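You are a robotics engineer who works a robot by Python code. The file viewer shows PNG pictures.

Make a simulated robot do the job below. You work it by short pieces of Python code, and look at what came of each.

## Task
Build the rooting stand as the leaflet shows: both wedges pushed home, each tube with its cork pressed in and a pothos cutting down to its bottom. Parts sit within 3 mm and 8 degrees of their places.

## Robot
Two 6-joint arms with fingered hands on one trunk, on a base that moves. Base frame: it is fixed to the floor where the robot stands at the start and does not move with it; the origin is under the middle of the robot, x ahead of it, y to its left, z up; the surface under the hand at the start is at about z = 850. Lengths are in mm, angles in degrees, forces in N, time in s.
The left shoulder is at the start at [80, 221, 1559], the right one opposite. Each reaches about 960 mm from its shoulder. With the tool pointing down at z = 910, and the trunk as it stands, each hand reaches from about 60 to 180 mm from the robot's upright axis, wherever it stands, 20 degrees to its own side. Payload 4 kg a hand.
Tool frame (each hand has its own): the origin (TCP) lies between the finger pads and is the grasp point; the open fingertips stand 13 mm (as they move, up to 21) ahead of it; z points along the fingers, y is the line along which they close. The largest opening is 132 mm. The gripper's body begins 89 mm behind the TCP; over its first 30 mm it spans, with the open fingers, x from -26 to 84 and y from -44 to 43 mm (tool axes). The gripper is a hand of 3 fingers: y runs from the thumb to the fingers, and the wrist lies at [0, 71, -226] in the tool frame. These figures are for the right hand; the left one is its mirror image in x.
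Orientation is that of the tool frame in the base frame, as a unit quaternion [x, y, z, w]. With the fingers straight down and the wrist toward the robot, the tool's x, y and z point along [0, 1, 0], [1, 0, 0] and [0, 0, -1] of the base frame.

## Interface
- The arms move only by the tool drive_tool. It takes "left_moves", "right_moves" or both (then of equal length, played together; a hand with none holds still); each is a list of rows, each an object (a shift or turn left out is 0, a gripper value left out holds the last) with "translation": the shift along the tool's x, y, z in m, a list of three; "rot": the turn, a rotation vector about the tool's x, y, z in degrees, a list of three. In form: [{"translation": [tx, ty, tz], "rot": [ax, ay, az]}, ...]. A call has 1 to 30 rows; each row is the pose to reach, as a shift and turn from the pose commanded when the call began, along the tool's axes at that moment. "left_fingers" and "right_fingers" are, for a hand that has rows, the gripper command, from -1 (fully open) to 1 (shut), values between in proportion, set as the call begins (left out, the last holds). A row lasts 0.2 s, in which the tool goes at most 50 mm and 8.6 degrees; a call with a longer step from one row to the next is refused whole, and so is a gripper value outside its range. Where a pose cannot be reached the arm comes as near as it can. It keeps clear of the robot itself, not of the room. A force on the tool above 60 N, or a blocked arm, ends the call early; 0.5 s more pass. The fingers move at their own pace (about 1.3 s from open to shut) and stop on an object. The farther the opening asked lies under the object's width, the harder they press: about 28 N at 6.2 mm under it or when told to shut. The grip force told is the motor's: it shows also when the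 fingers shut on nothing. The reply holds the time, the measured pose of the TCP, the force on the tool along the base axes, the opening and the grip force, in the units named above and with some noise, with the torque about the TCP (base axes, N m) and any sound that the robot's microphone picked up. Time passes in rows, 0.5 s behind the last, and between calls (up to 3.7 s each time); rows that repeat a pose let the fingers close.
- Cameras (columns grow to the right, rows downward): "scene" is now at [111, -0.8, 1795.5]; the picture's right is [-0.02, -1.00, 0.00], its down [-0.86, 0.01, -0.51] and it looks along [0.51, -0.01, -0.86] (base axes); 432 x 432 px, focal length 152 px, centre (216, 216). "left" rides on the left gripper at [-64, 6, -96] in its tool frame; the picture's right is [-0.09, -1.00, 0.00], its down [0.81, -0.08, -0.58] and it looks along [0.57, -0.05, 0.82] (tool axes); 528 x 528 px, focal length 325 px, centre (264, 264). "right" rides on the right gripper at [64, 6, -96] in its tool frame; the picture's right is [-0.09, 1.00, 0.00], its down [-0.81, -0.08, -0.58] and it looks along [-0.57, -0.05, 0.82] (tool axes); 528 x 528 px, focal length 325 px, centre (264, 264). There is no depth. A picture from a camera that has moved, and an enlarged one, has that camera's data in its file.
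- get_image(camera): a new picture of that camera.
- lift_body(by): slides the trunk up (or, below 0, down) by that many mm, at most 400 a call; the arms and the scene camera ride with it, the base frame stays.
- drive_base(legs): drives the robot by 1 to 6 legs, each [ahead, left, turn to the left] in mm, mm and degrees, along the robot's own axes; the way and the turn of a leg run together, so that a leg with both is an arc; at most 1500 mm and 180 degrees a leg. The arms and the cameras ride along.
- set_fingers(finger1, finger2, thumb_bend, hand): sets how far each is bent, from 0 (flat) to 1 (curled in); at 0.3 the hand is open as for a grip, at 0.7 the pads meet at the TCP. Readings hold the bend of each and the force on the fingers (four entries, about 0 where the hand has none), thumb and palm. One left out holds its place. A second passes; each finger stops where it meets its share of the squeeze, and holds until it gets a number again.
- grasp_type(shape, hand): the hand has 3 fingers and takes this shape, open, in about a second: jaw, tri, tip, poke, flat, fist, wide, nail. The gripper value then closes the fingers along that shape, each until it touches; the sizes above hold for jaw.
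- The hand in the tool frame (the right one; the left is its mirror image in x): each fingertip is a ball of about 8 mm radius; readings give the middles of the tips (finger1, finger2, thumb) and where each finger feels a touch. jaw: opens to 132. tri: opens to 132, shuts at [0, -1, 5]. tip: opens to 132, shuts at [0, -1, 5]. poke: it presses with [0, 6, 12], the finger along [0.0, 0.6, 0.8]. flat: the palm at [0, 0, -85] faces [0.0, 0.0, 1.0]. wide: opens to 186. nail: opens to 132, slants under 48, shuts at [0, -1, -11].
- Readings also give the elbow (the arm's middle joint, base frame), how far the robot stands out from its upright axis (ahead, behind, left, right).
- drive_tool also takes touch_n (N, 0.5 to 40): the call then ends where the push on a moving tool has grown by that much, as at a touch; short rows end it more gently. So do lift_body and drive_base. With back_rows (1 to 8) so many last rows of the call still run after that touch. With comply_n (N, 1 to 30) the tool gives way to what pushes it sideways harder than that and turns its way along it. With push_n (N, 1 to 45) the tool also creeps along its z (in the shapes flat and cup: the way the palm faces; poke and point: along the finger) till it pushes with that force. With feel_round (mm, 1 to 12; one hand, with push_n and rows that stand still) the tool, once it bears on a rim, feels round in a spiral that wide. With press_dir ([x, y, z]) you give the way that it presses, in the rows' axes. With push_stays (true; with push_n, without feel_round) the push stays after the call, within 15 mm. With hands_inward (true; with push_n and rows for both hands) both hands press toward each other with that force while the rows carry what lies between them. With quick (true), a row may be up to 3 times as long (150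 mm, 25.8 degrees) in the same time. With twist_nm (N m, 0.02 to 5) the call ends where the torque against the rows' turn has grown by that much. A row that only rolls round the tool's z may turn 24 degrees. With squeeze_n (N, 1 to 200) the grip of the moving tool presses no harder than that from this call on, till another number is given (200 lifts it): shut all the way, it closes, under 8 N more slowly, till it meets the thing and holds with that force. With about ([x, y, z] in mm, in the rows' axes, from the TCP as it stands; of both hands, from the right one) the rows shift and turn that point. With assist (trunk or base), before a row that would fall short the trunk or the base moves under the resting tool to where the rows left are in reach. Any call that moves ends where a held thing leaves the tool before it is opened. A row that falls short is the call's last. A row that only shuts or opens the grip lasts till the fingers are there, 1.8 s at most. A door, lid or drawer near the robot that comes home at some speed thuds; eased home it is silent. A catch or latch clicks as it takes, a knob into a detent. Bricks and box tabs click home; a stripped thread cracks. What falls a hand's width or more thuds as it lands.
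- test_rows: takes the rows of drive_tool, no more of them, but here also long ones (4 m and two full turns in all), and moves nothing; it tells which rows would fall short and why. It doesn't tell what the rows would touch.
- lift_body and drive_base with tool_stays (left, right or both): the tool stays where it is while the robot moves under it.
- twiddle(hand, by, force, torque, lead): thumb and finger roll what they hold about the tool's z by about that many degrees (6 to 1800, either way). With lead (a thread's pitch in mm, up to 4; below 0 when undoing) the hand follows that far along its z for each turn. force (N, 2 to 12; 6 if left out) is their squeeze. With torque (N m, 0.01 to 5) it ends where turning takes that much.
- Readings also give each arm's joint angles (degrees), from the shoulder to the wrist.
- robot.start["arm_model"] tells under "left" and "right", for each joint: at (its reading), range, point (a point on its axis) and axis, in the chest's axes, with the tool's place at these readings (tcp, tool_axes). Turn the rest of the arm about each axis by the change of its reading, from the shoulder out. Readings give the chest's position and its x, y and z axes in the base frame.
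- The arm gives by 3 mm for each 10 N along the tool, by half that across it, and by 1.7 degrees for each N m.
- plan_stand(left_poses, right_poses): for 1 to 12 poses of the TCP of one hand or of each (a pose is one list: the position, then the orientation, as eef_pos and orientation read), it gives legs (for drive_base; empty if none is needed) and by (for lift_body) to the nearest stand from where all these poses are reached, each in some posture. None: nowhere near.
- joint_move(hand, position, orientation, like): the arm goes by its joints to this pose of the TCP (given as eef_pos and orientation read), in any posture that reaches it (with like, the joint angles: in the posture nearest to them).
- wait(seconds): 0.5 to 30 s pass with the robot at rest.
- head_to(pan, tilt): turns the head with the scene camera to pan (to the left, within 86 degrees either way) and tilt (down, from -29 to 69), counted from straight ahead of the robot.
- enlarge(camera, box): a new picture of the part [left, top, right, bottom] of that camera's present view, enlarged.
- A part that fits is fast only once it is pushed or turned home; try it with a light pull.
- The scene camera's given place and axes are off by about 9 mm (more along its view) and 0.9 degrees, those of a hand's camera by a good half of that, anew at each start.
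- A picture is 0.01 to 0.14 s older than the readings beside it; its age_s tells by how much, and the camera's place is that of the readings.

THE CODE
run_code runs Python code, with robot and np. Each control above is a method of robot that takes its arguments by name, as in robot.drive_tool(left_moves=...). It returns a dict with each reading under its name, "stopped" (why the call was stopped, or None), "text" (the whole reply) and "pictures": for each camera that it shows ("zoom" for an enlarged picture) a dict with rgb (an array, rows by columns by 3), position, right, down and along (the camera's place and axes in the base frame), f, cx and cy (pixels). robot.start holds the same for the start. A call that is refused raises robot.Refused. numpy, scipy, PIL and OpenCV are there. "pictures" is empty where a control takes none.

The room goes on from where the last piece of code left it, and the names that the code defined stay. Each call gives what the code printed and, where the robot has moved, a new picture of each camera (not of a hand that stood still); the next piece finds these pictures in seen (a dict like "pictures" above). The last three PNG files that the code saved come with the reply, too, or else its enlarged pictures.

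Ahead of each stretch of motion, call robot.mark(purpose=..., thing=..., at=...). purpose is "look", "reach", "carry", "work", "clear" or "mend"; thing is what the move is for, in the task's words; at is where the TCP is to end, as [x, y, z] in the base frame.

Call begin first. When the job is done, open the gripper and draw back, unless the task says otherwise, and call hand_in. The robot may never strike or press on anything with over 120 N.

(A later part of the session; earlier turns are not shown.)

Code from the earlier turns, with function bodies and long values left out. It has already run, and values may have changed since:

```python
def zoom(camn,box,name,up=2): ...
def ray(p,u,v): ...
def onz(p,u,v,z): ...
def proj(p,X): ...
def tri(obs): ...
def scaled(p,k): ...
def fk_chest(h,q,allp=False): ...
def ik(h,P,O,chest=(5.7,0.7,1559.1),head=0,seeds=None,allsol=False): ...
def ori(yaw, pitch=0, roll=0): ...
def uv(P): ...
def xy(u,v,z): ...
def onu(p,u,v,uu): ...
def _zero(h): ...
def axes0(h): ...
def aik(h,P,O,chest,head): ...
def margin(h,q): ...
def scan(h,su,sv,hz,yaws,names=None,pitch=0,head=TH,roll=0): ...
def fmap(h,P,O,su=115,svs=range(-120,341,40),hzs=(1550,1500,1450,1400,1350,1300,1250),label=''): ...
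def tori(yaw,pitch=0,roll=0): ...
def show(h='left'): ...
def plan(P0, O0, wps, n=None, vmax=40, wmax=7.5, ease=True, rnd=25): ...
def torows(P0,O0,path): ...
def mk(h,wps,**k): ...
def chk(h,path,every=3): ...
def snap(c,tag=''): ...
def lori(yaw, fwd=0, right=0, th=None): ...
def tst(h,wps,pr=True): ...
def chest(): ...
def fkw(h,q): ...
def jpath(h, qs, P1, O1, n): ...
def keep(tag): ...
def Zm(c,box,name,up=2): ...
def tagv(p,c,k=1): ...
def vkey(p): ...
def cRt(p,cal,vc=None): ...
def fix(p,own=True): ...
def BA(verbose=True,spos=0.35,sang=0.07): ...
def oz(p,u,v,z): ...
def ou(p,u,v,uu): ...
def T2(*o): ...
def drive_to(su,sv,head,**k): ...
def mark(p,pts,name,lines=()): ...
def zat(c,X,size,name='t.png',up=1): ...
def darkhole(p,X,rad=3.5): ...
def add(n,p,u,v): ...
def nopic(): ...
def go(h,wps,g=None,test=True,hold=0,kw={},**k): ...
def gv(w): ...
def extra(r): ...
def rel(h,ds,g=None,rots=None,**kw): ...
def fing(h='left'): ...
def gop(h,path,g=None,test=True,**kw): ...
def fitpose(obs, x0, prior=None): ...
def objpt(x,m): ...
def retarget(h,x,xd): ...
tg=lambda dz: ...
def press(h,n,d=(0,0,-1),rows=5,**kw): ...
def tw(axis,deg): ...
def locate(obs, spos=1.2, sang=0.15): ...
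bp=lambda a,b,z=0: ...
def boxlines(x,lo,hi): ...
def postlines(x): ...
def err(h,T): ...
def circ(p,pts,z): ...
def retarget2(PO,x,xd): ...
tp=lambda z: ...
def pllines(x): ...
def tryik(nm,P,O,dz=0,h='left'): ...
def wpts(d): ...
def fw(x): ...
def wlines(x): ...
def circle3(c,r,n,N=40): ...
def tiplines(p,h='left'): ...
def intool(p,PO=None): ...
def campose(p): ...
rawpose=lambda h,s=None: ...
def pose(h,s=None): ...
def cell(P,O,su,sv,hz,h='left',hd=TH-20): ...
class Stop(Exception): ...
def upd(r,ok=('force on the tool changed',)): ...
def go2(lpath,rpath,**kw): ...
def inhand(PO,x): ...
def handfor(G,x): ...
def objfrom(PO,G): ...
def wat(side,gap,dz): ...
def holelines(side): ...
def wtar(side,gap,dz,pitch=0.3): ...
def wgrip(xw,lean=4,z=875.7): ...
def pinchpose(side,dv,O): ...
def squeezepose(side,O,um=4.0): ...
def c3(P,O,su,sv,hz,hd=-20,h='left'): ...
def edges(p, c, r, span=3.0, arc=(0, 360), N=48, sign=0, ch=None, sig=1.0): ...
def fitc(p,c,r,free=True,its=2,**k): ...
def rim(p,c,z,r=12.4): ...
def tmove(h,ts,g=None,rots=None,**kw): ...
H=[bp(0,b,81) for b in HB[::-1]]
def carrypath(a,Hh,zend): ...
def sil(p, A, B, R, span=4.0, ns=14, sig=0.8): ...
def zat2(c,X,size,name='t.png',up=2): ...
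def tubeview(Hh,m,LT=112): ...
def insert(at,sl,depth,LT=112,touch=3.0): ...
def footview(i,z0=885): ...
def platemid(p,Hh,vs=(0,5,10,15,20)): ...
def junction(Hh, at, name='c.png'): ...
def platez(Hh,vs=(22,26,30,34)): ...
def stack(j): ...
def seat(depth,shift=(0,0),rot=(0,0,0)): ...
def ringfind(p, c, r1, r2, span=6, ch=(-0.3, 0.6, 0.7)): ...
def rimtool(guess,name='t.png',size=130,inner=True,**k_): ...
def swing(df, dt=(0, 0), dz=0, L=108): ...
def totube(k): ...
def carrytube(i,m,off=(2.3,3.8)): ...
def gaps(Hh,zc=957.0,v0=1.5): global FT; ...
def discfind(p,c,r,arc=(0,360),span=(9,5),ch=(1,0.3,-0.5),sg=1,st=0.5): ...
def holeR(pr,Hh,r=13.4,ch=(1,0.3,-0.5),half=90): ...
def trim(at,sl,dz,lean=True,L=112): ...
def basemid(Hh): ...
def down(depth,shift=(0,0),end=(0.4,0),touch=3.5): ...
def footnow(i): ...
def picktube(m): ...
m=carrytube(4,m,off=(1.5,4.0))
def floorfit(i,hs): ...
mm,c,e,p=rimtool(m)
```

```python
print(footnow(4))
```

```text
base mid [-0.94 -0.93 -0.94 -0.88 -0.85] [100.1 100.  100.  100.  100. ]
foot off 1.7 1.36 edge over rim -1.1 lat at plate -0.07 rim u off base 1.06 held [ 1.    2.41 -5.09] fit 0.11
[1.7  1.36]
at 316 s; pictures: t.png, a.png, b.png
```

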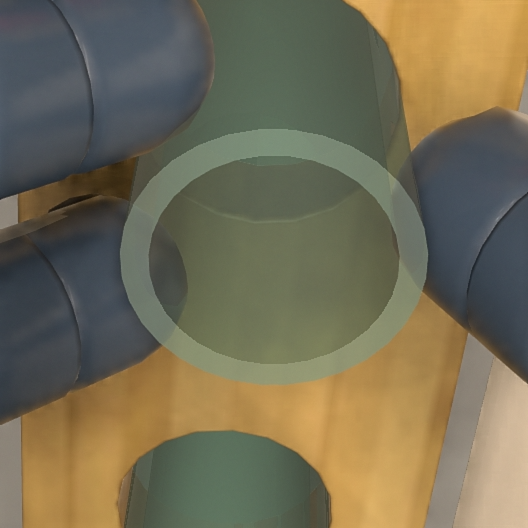

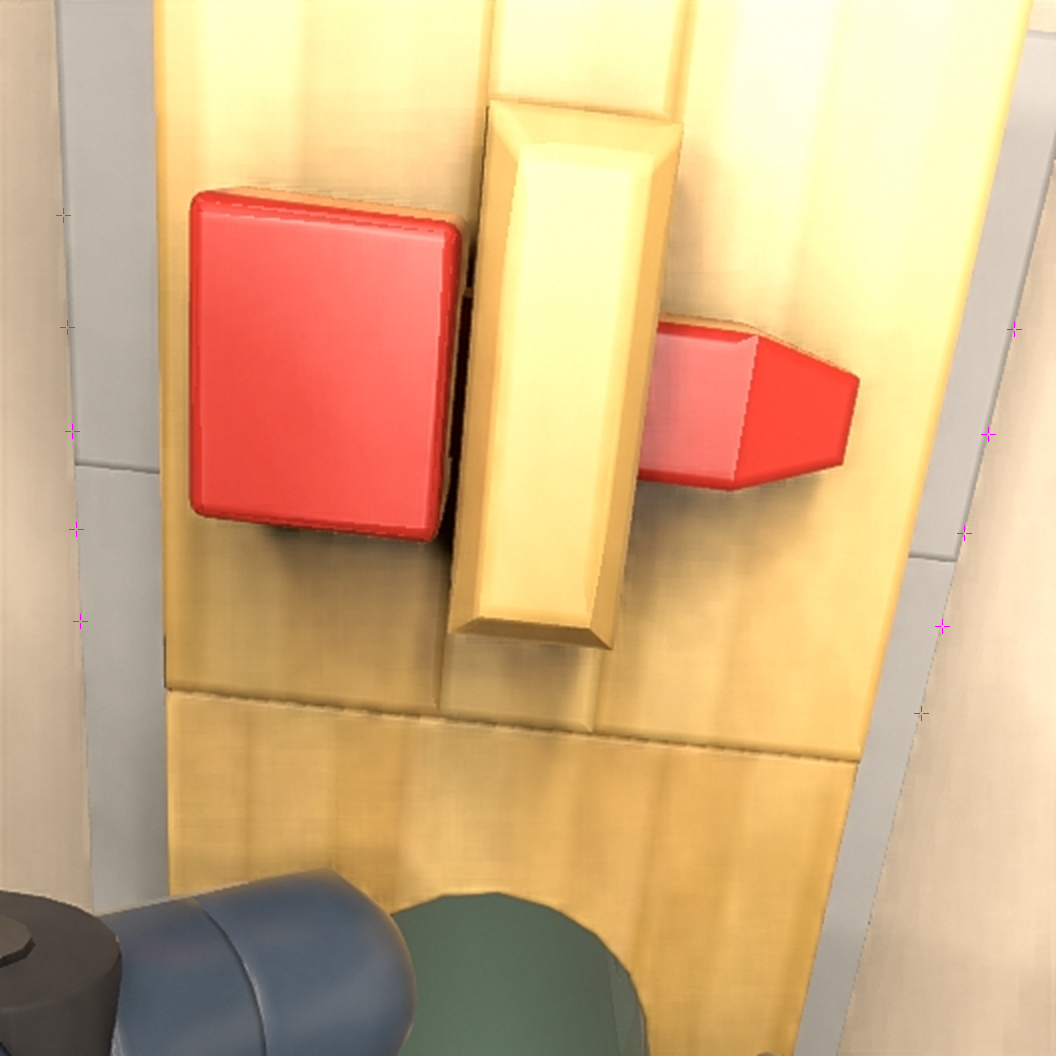

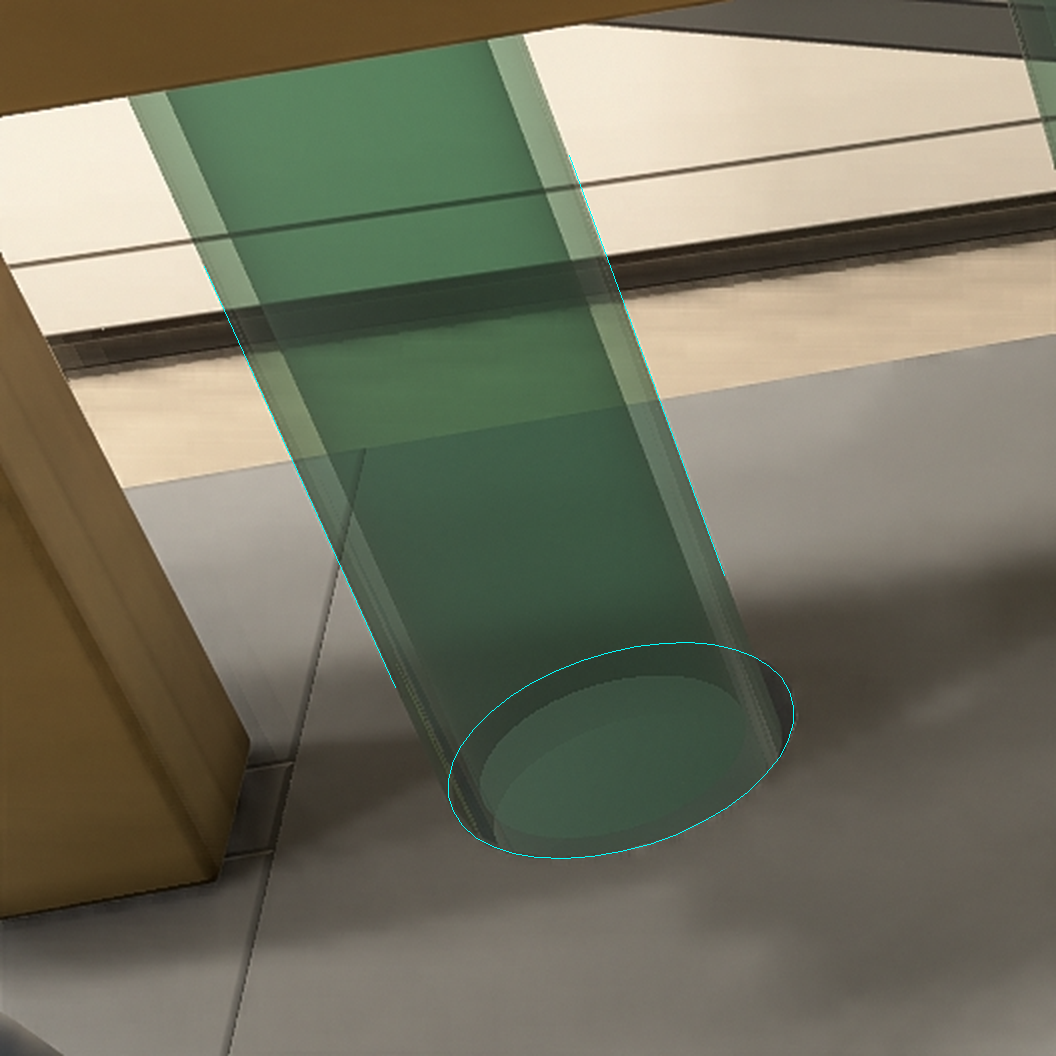

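```python
floorfit(4,(-2.2,-1.4,-0.6,0.2))
print(uv(fix(zat2('right',xy(*H[4]),100))['position']))
p=zat2('right',xy(H[4][0],H[4][1],874),44,'d.png',2)
```

```text
h -2.2 floor off the base hole [2.31 1.58] 0.08 0.08
h -1.4 floor off the base hole [1.18 1.22] 0.08 0.08
h -0.6 floor off the base hole [0.05 0.86] 0.08 0.08
h 0.2 floor off the base hole [-1.08  0.51] 0.08 0.11
[ 319.54 -169.16 1049.87]
at 316 s; pictures: c.png, t.png, d.png
```

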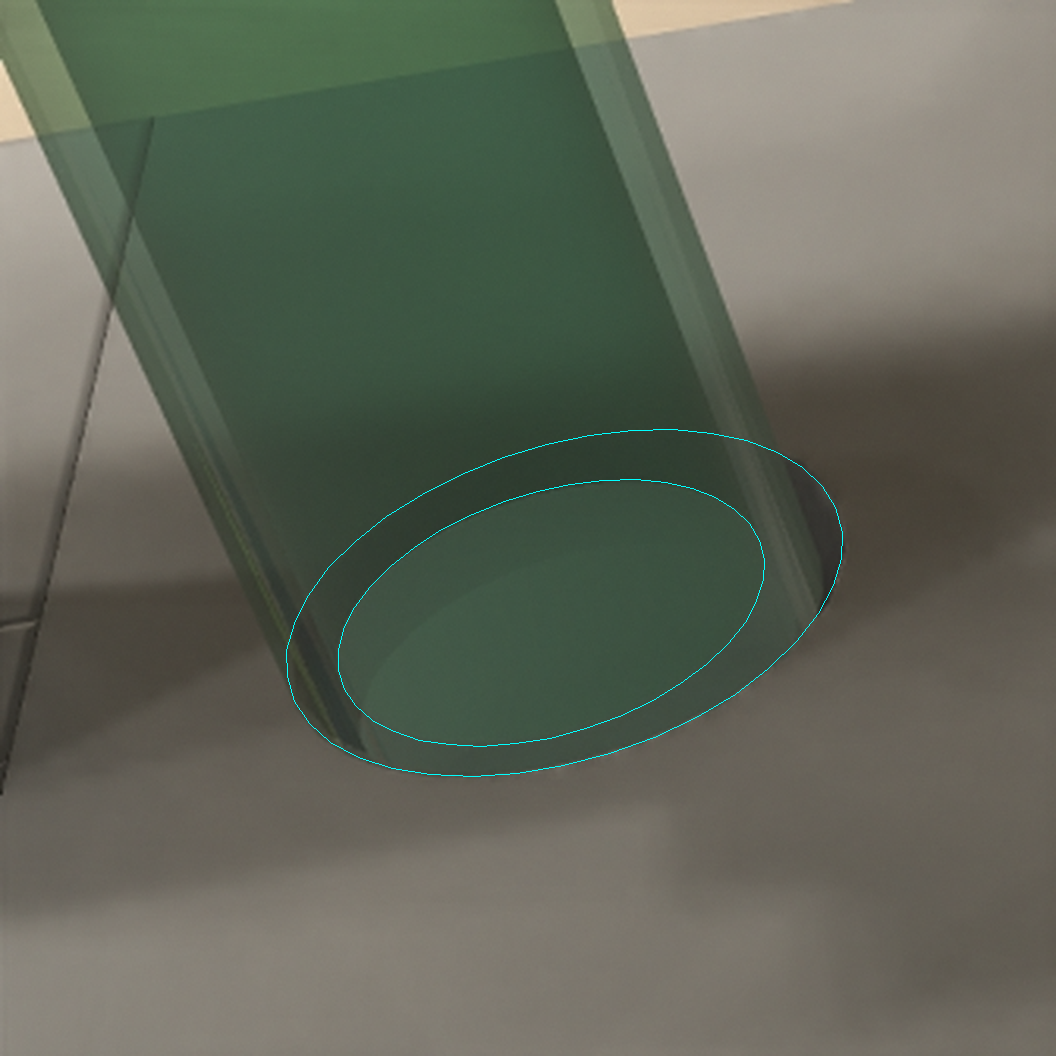

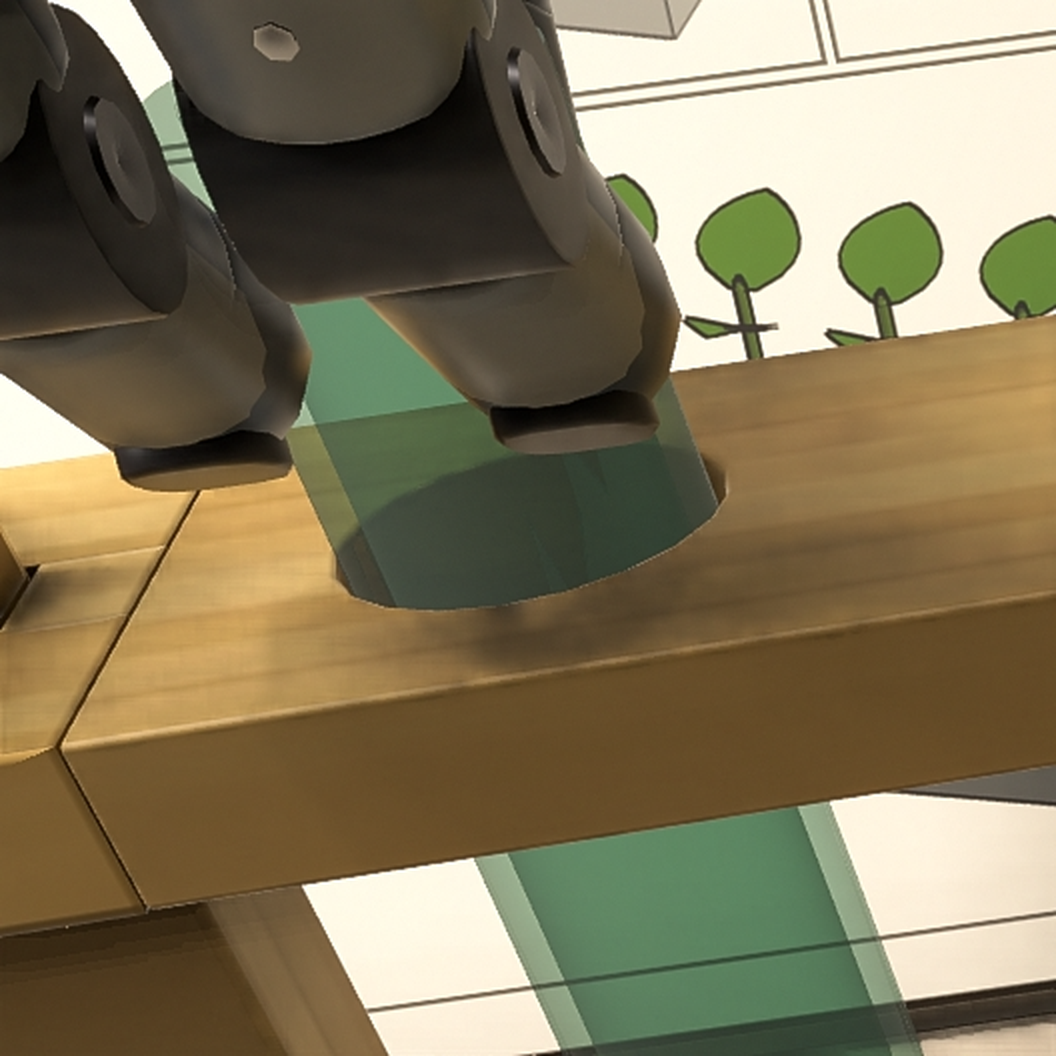

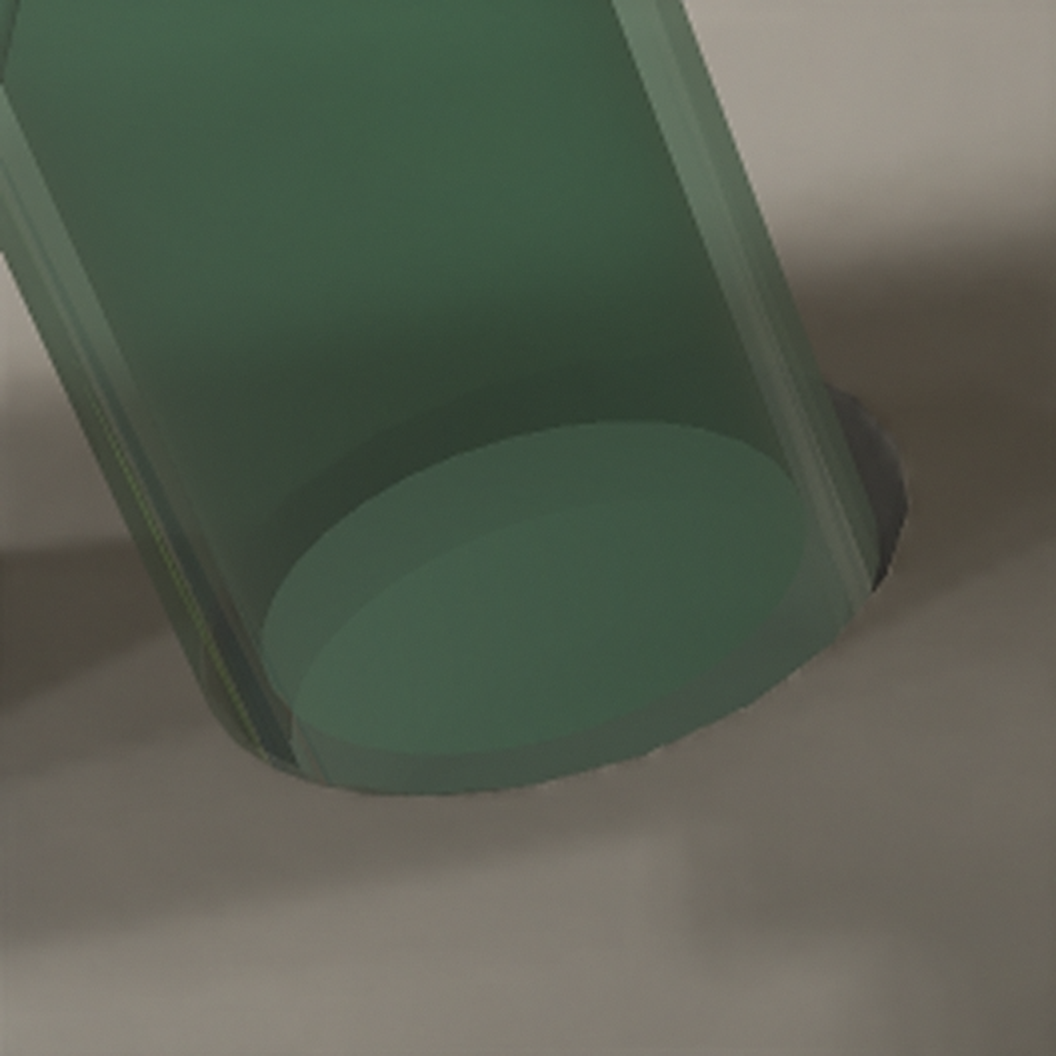

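```python
swing((-0.5,-1.0),(-0.1,0),0.7)
nopic_=footnow(4); floorfit(4,(-0.6,0.2,1.0))
```

```text
t=316.1 stop=None left uvz=[572.49 -88.89 978.03] F=[-1.25 -0.47 -0.3 ] M=[-0.    0.01  0.01] gap=18.0 grip=5.4 q=[-30.9, 9.6, 0.0, 106.9, -29.4, -89.6, -136.0] z=[-0.02  0.   -1.  ] y=[-1.   -0.    0.02]
base mid [-0.77 -0.76 -0.8  -0.82 -0.81] [99.8 99.9 99.8 99.8 99.9]
foot off 1.1 1.13 edge over rim -0.9 lat at plate 0.32 rim u off base 0.68 held [ 0.96  2.54 -4.95] fit 0.08
h -0.6 floor off the base hole [0.15 0.89] 0.07 0.07
h 0.2 floor off the base hole [-0.98  0.53] 0.07 0.1
h 1.0 floor off the base hole [-2.11  0.17] 0.07 0.15
at 316 s; pictures: scene, a.png, b.png, c.png
```

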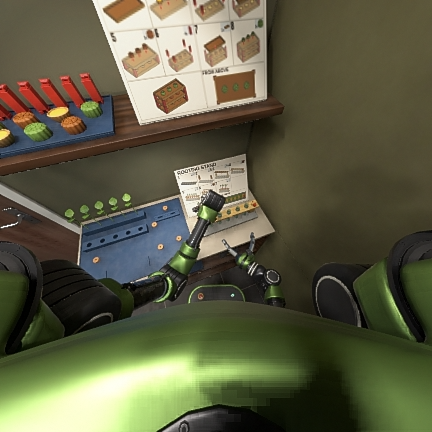

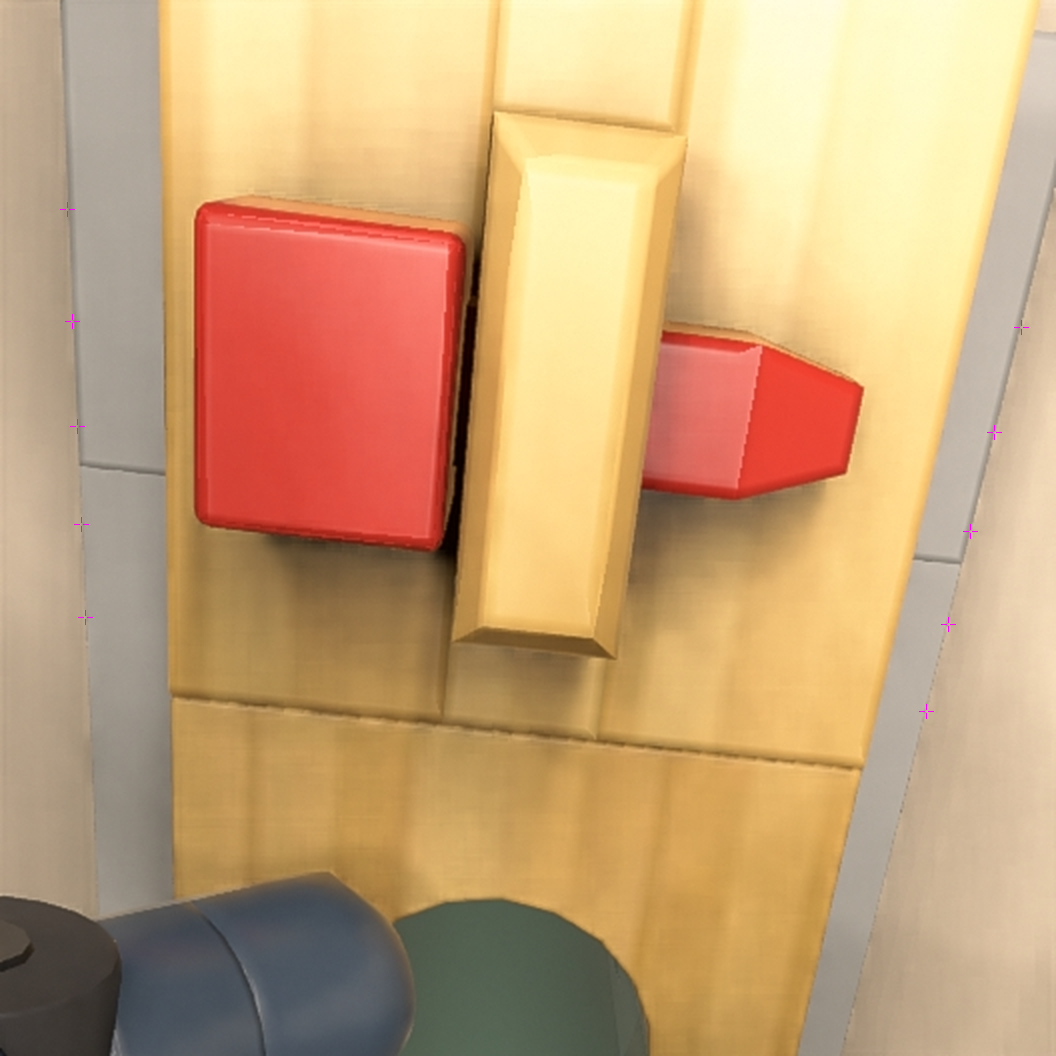

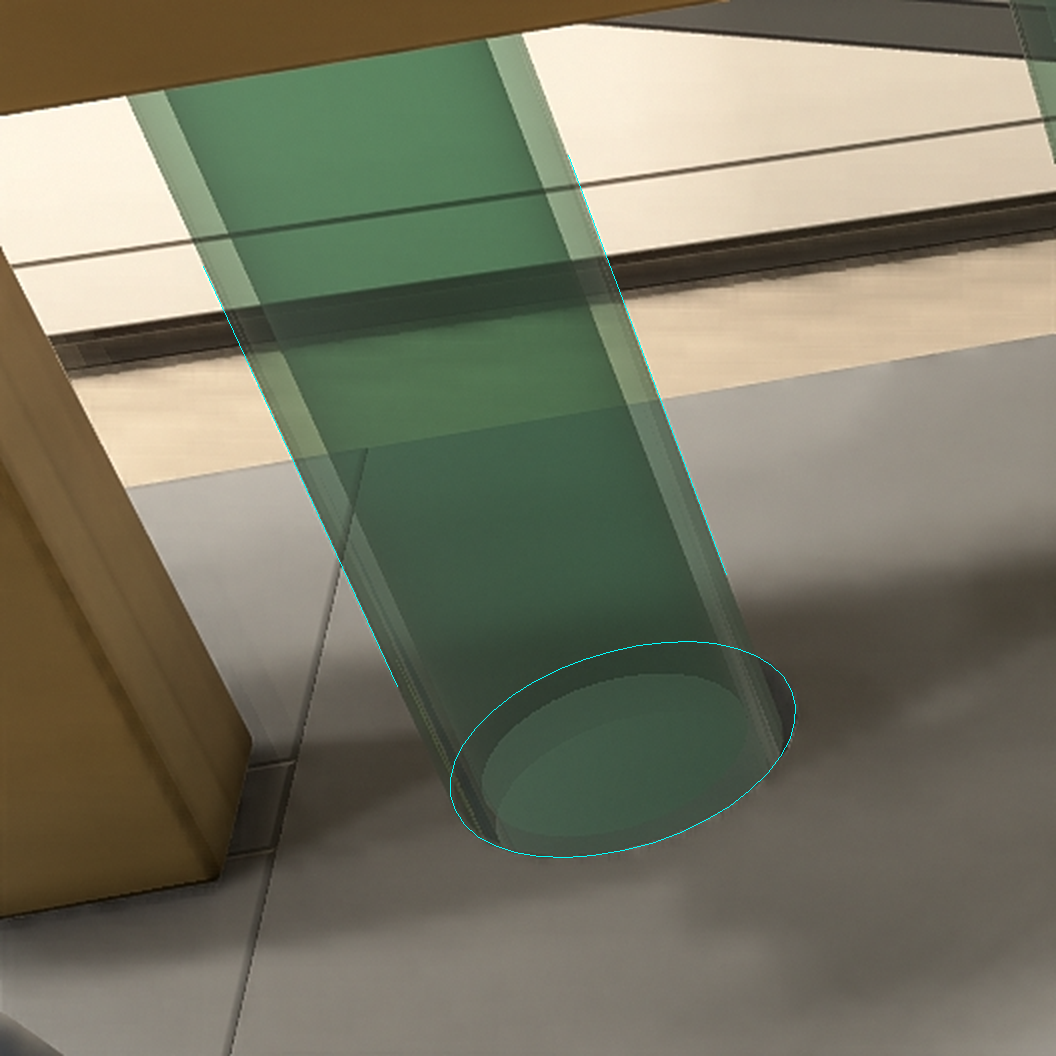

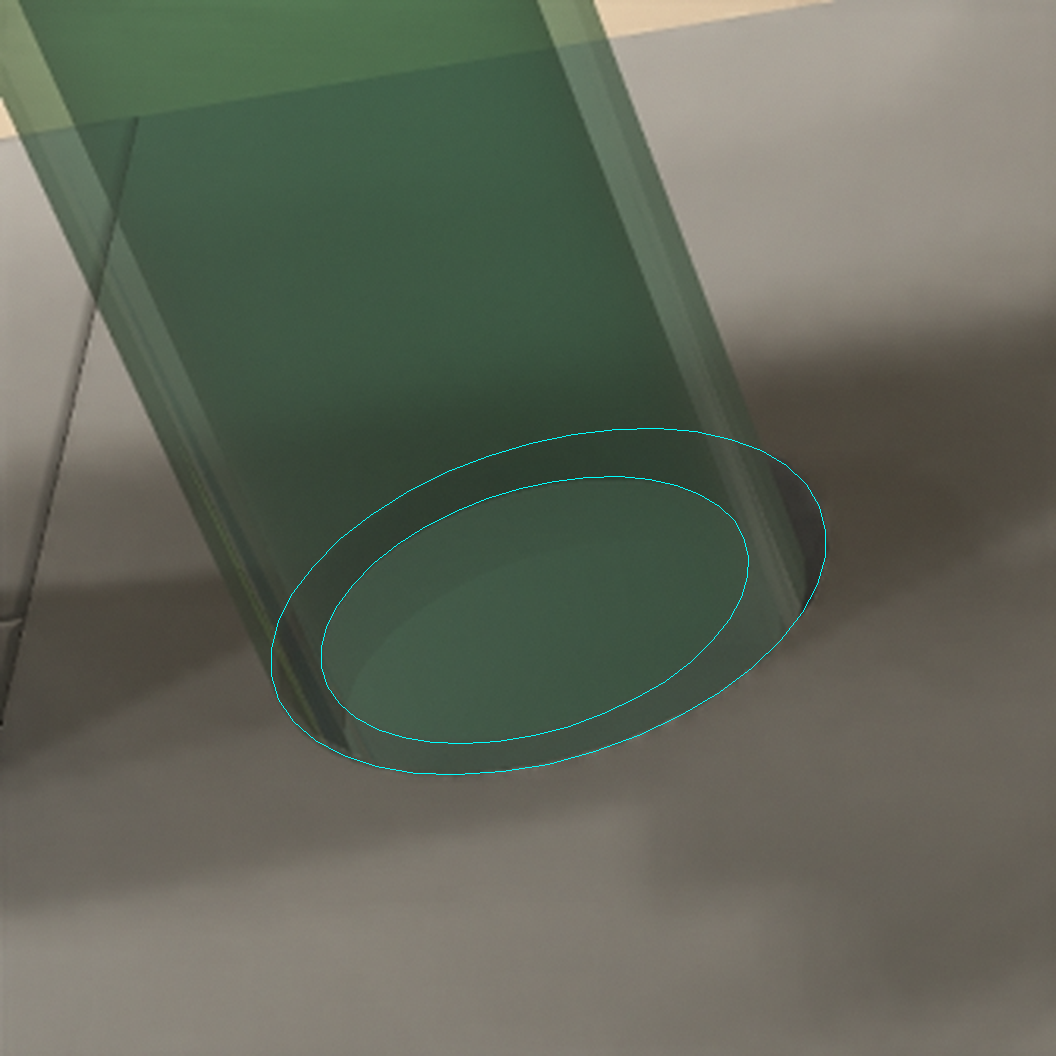

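```python
swing((-0.1,-0.25),(0,0),1.0)
nopic_=footnow(4); floorfit(4,(-0.6,0.2,1.0))
```

```text
t=316.6 stop=None left uvz=[573.01 -88.85 981.78] F=[-0.33  0.97  0.  ] M=[ 0.04  0.03 -0.03] gap=18.0 grip=4.9 q=[-30.8, 9.4, 0.0, 107.5, -29.2, -89.5, -135.9] z=[-0.01 -0.01 -1.  ] y=[-1.   -0.    0.01]
base mid [-0.52 -0.55 -0.6  -0.59 -0.58] [100.6 100.3 100.6 100.5 100.5]
foot off 1.71 1.47 edge over rim 2.6 lat at plate 0.03 rim u off base 0.99 held [ 1.14  2.51 -4.73] fit 0.06
h -0.6 floor off the base hole [-2.02  0.57] 0.06 0.12
h 0.2 floor off the base hole [-3.13  0.15] 0.06 0.1
h 1.0 floor off the base hole [-4.24 -0.29] 0.06 0.13
at 317 s; pictures: scene, a.png, b.png, c.png
```

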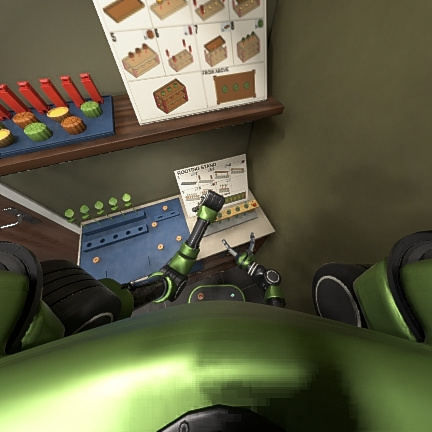

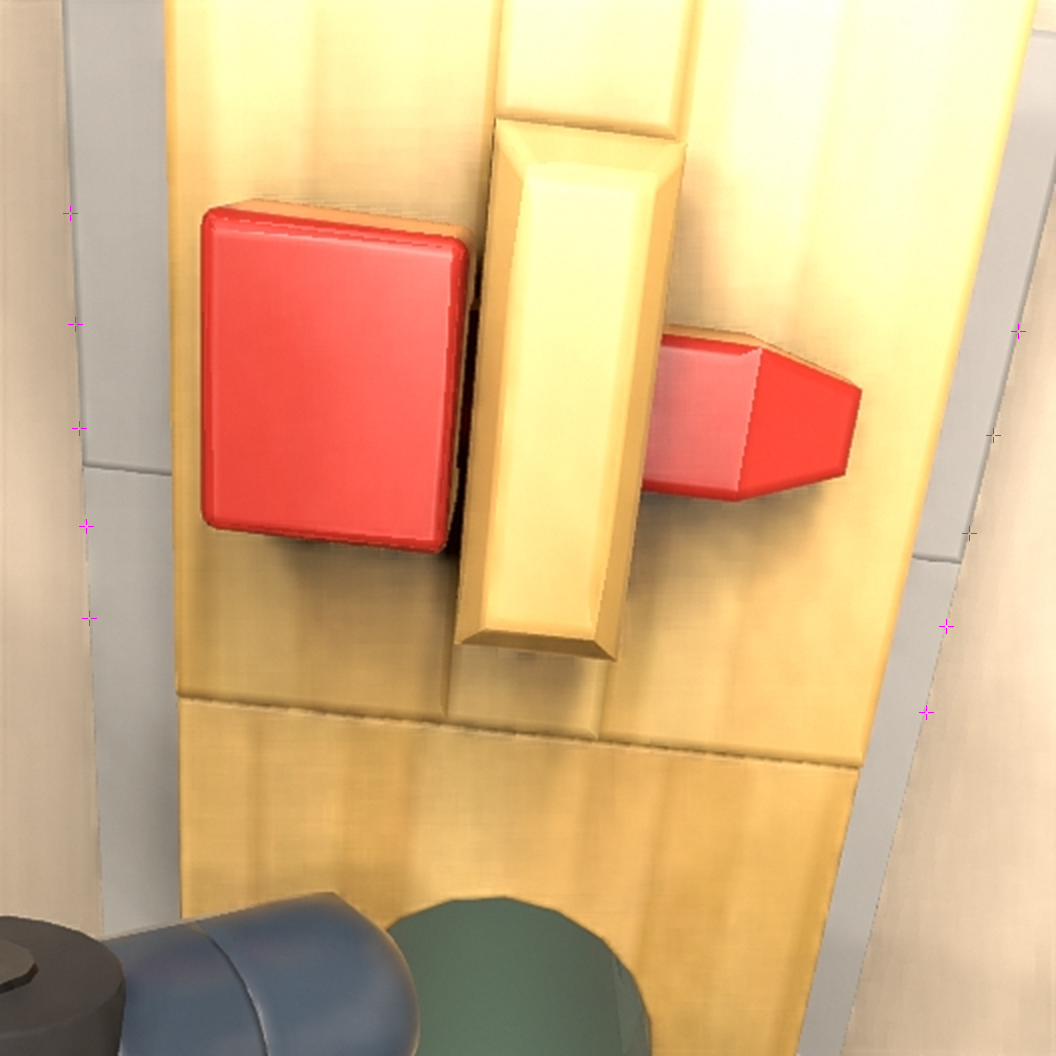

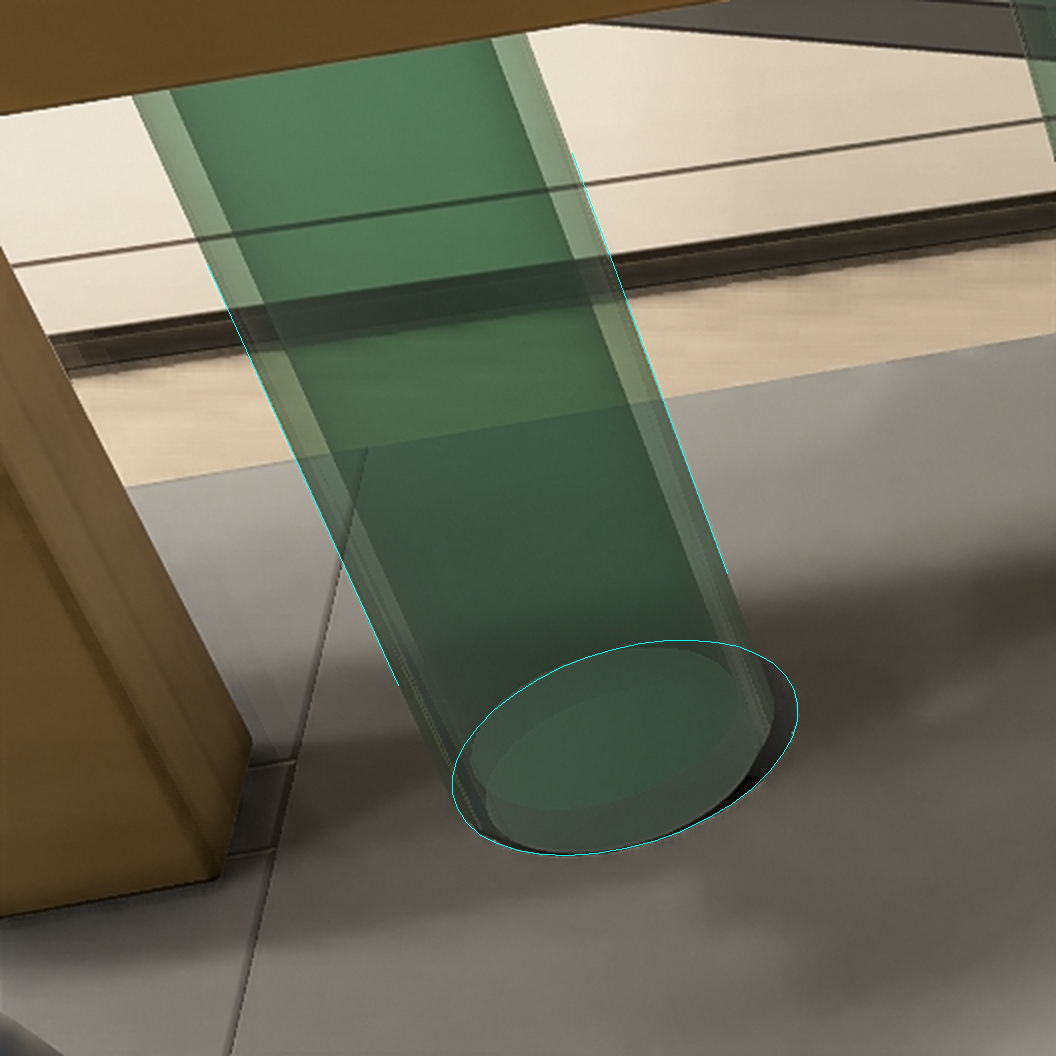

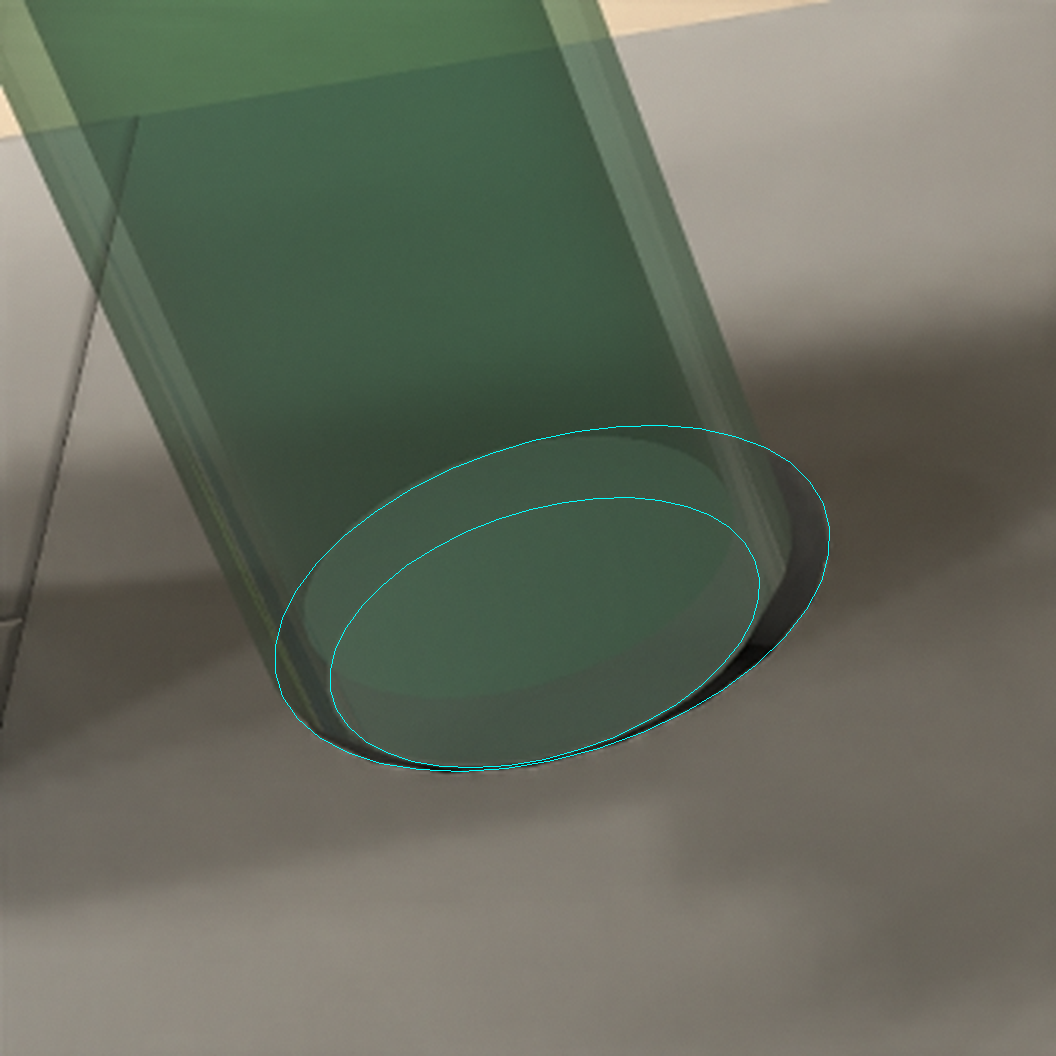

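```python
swing((-0.7,-1.15),(-0.3,-0.1),-0.3)
nopic_=footnow(4); floorfit(4,(1.5,2.5))
```

```text
t=317.4 stop=None left uvz=[573.11 -88.48 980.81] F=[-0.95 -0.43 -0.1 ] M=[ 0.    0.04 -0.01] gap=18.3 grip=3.7 q=[-30.6, 9.3, 0.0, 107.6, -28.7, -89.2, -135.7] z=[-0.02 -0.02 -1.  ] y=[-1.   -0.    0.02]
base mid [-0.26 -0.31 -0.26 -0.27 -0.29] [100.3 100.4 100.3 100.3 100.4]
foot off 1.15 -0.53 edge over rim 2.0 lat at plate -0.42 rim u off base 0.71 held [ 0.74  2.6  -5.08] fit 0.05
h 1.5 floor off the base hole [ 0.07 -0.92] 0.06 0.06
h 2.5 floor off the base hole [-1.36 -1.36] 0.06 0.11
at 317 s; pictures: scene, a.png, b.png, c.png
```

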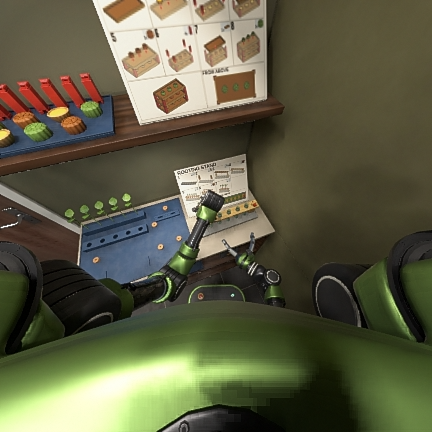

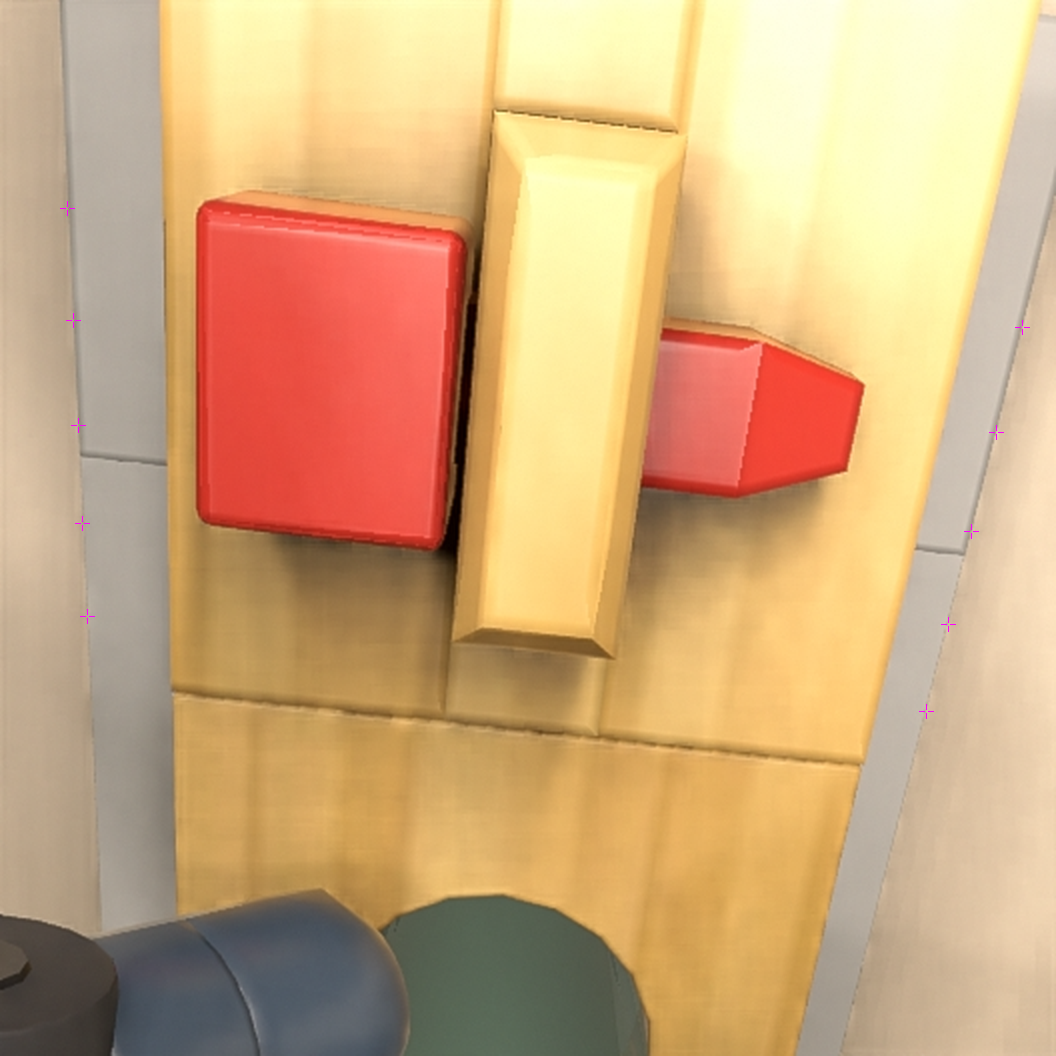

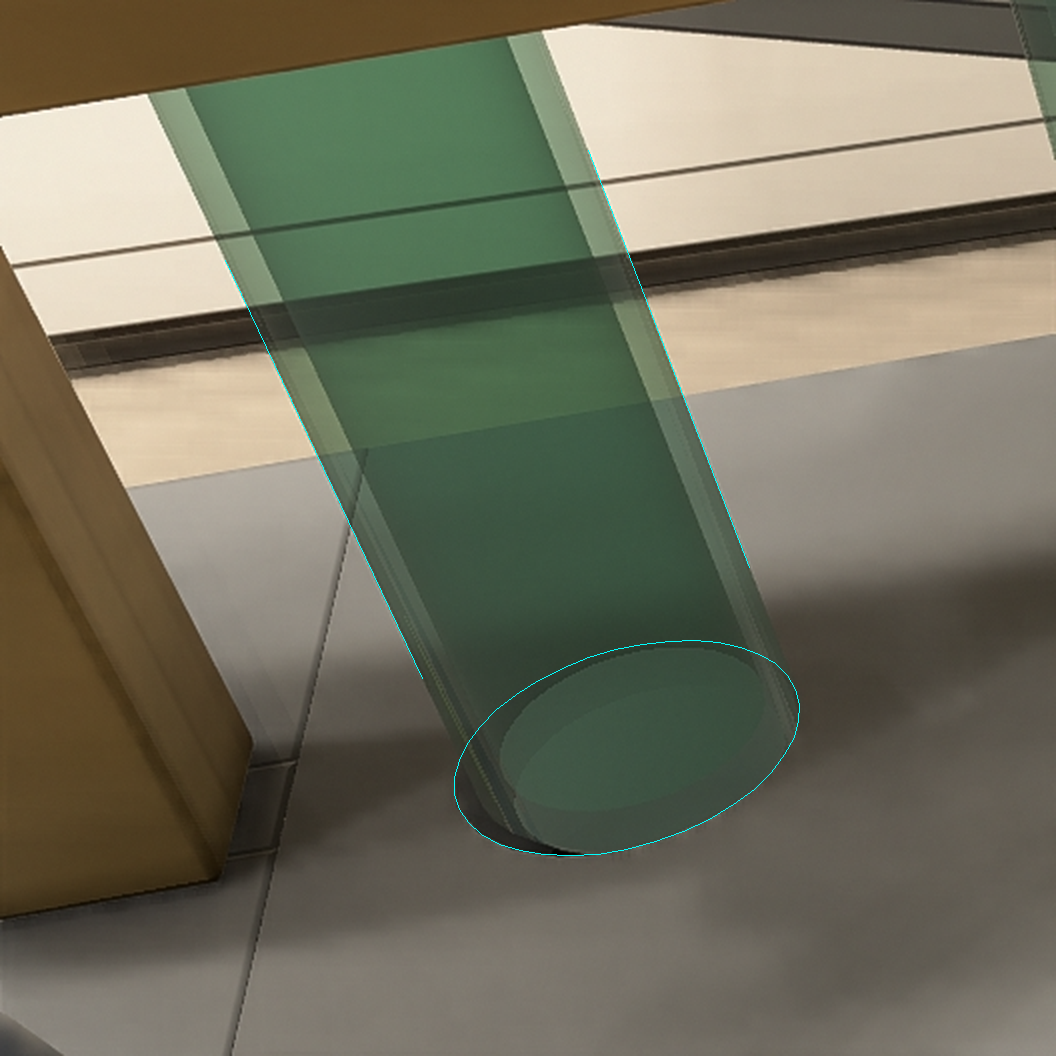

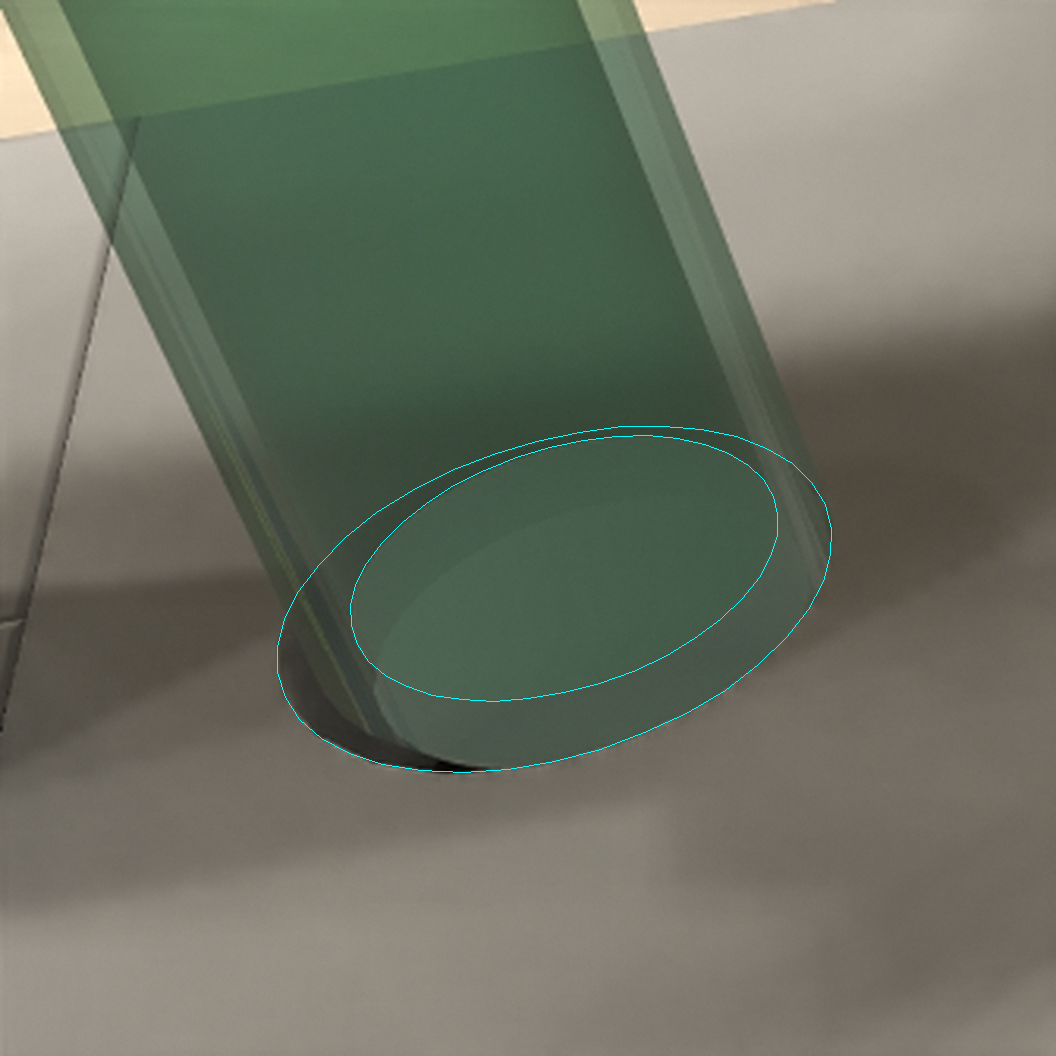

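```python
seat(12,shift=(-0.1,0.4))
mm,c,e,p=rimtool(m); print(mm,c,e)
p=zat2('right',xy(H[4][0],H[4][1],893),90,'b.png',2)
```

```text
t=318.5 stop=stopped in row 3 (left hand): the force on the tool changed by as much as was asked; the commanded pose now lies on the row's line, as far along as the tool got left uvz=[572.94 -89.   979.03] F=[-0.18  0.58  1.7 ] M=[ 0.01 -0.02 -0.01] gap=18.3 grip=8.4 q=[-30.7, 9.0, 0.0, 107.5, -28.7, -89.0, -135.5] z=[-0.02 -0.02 -1.  ] y=[-1.   -0.    0.02]
  > stopped in row 3 (left hand): the force on the tool changed by as much as was asked; the commanded pose now lies on the row's line, as far along as the tool got
[[-12.0, 15.8, 5.0], [12.4, 16.7, 5.2], [0.0, -16.3, 2.9]] [4.3, 5.3, 0.1, 0.1, 6.8, 0.0] {'left_touch': [[-7.0, 12.8, 4.9], [7.7, 12.5, 5.2], [1.6, -10.0, 3.8]]}
[ 1.17  3.34 -5.72] [569.71 -90.08 984.83] 0.04
at 319 s; pictures: scene, t.png, b.png
```

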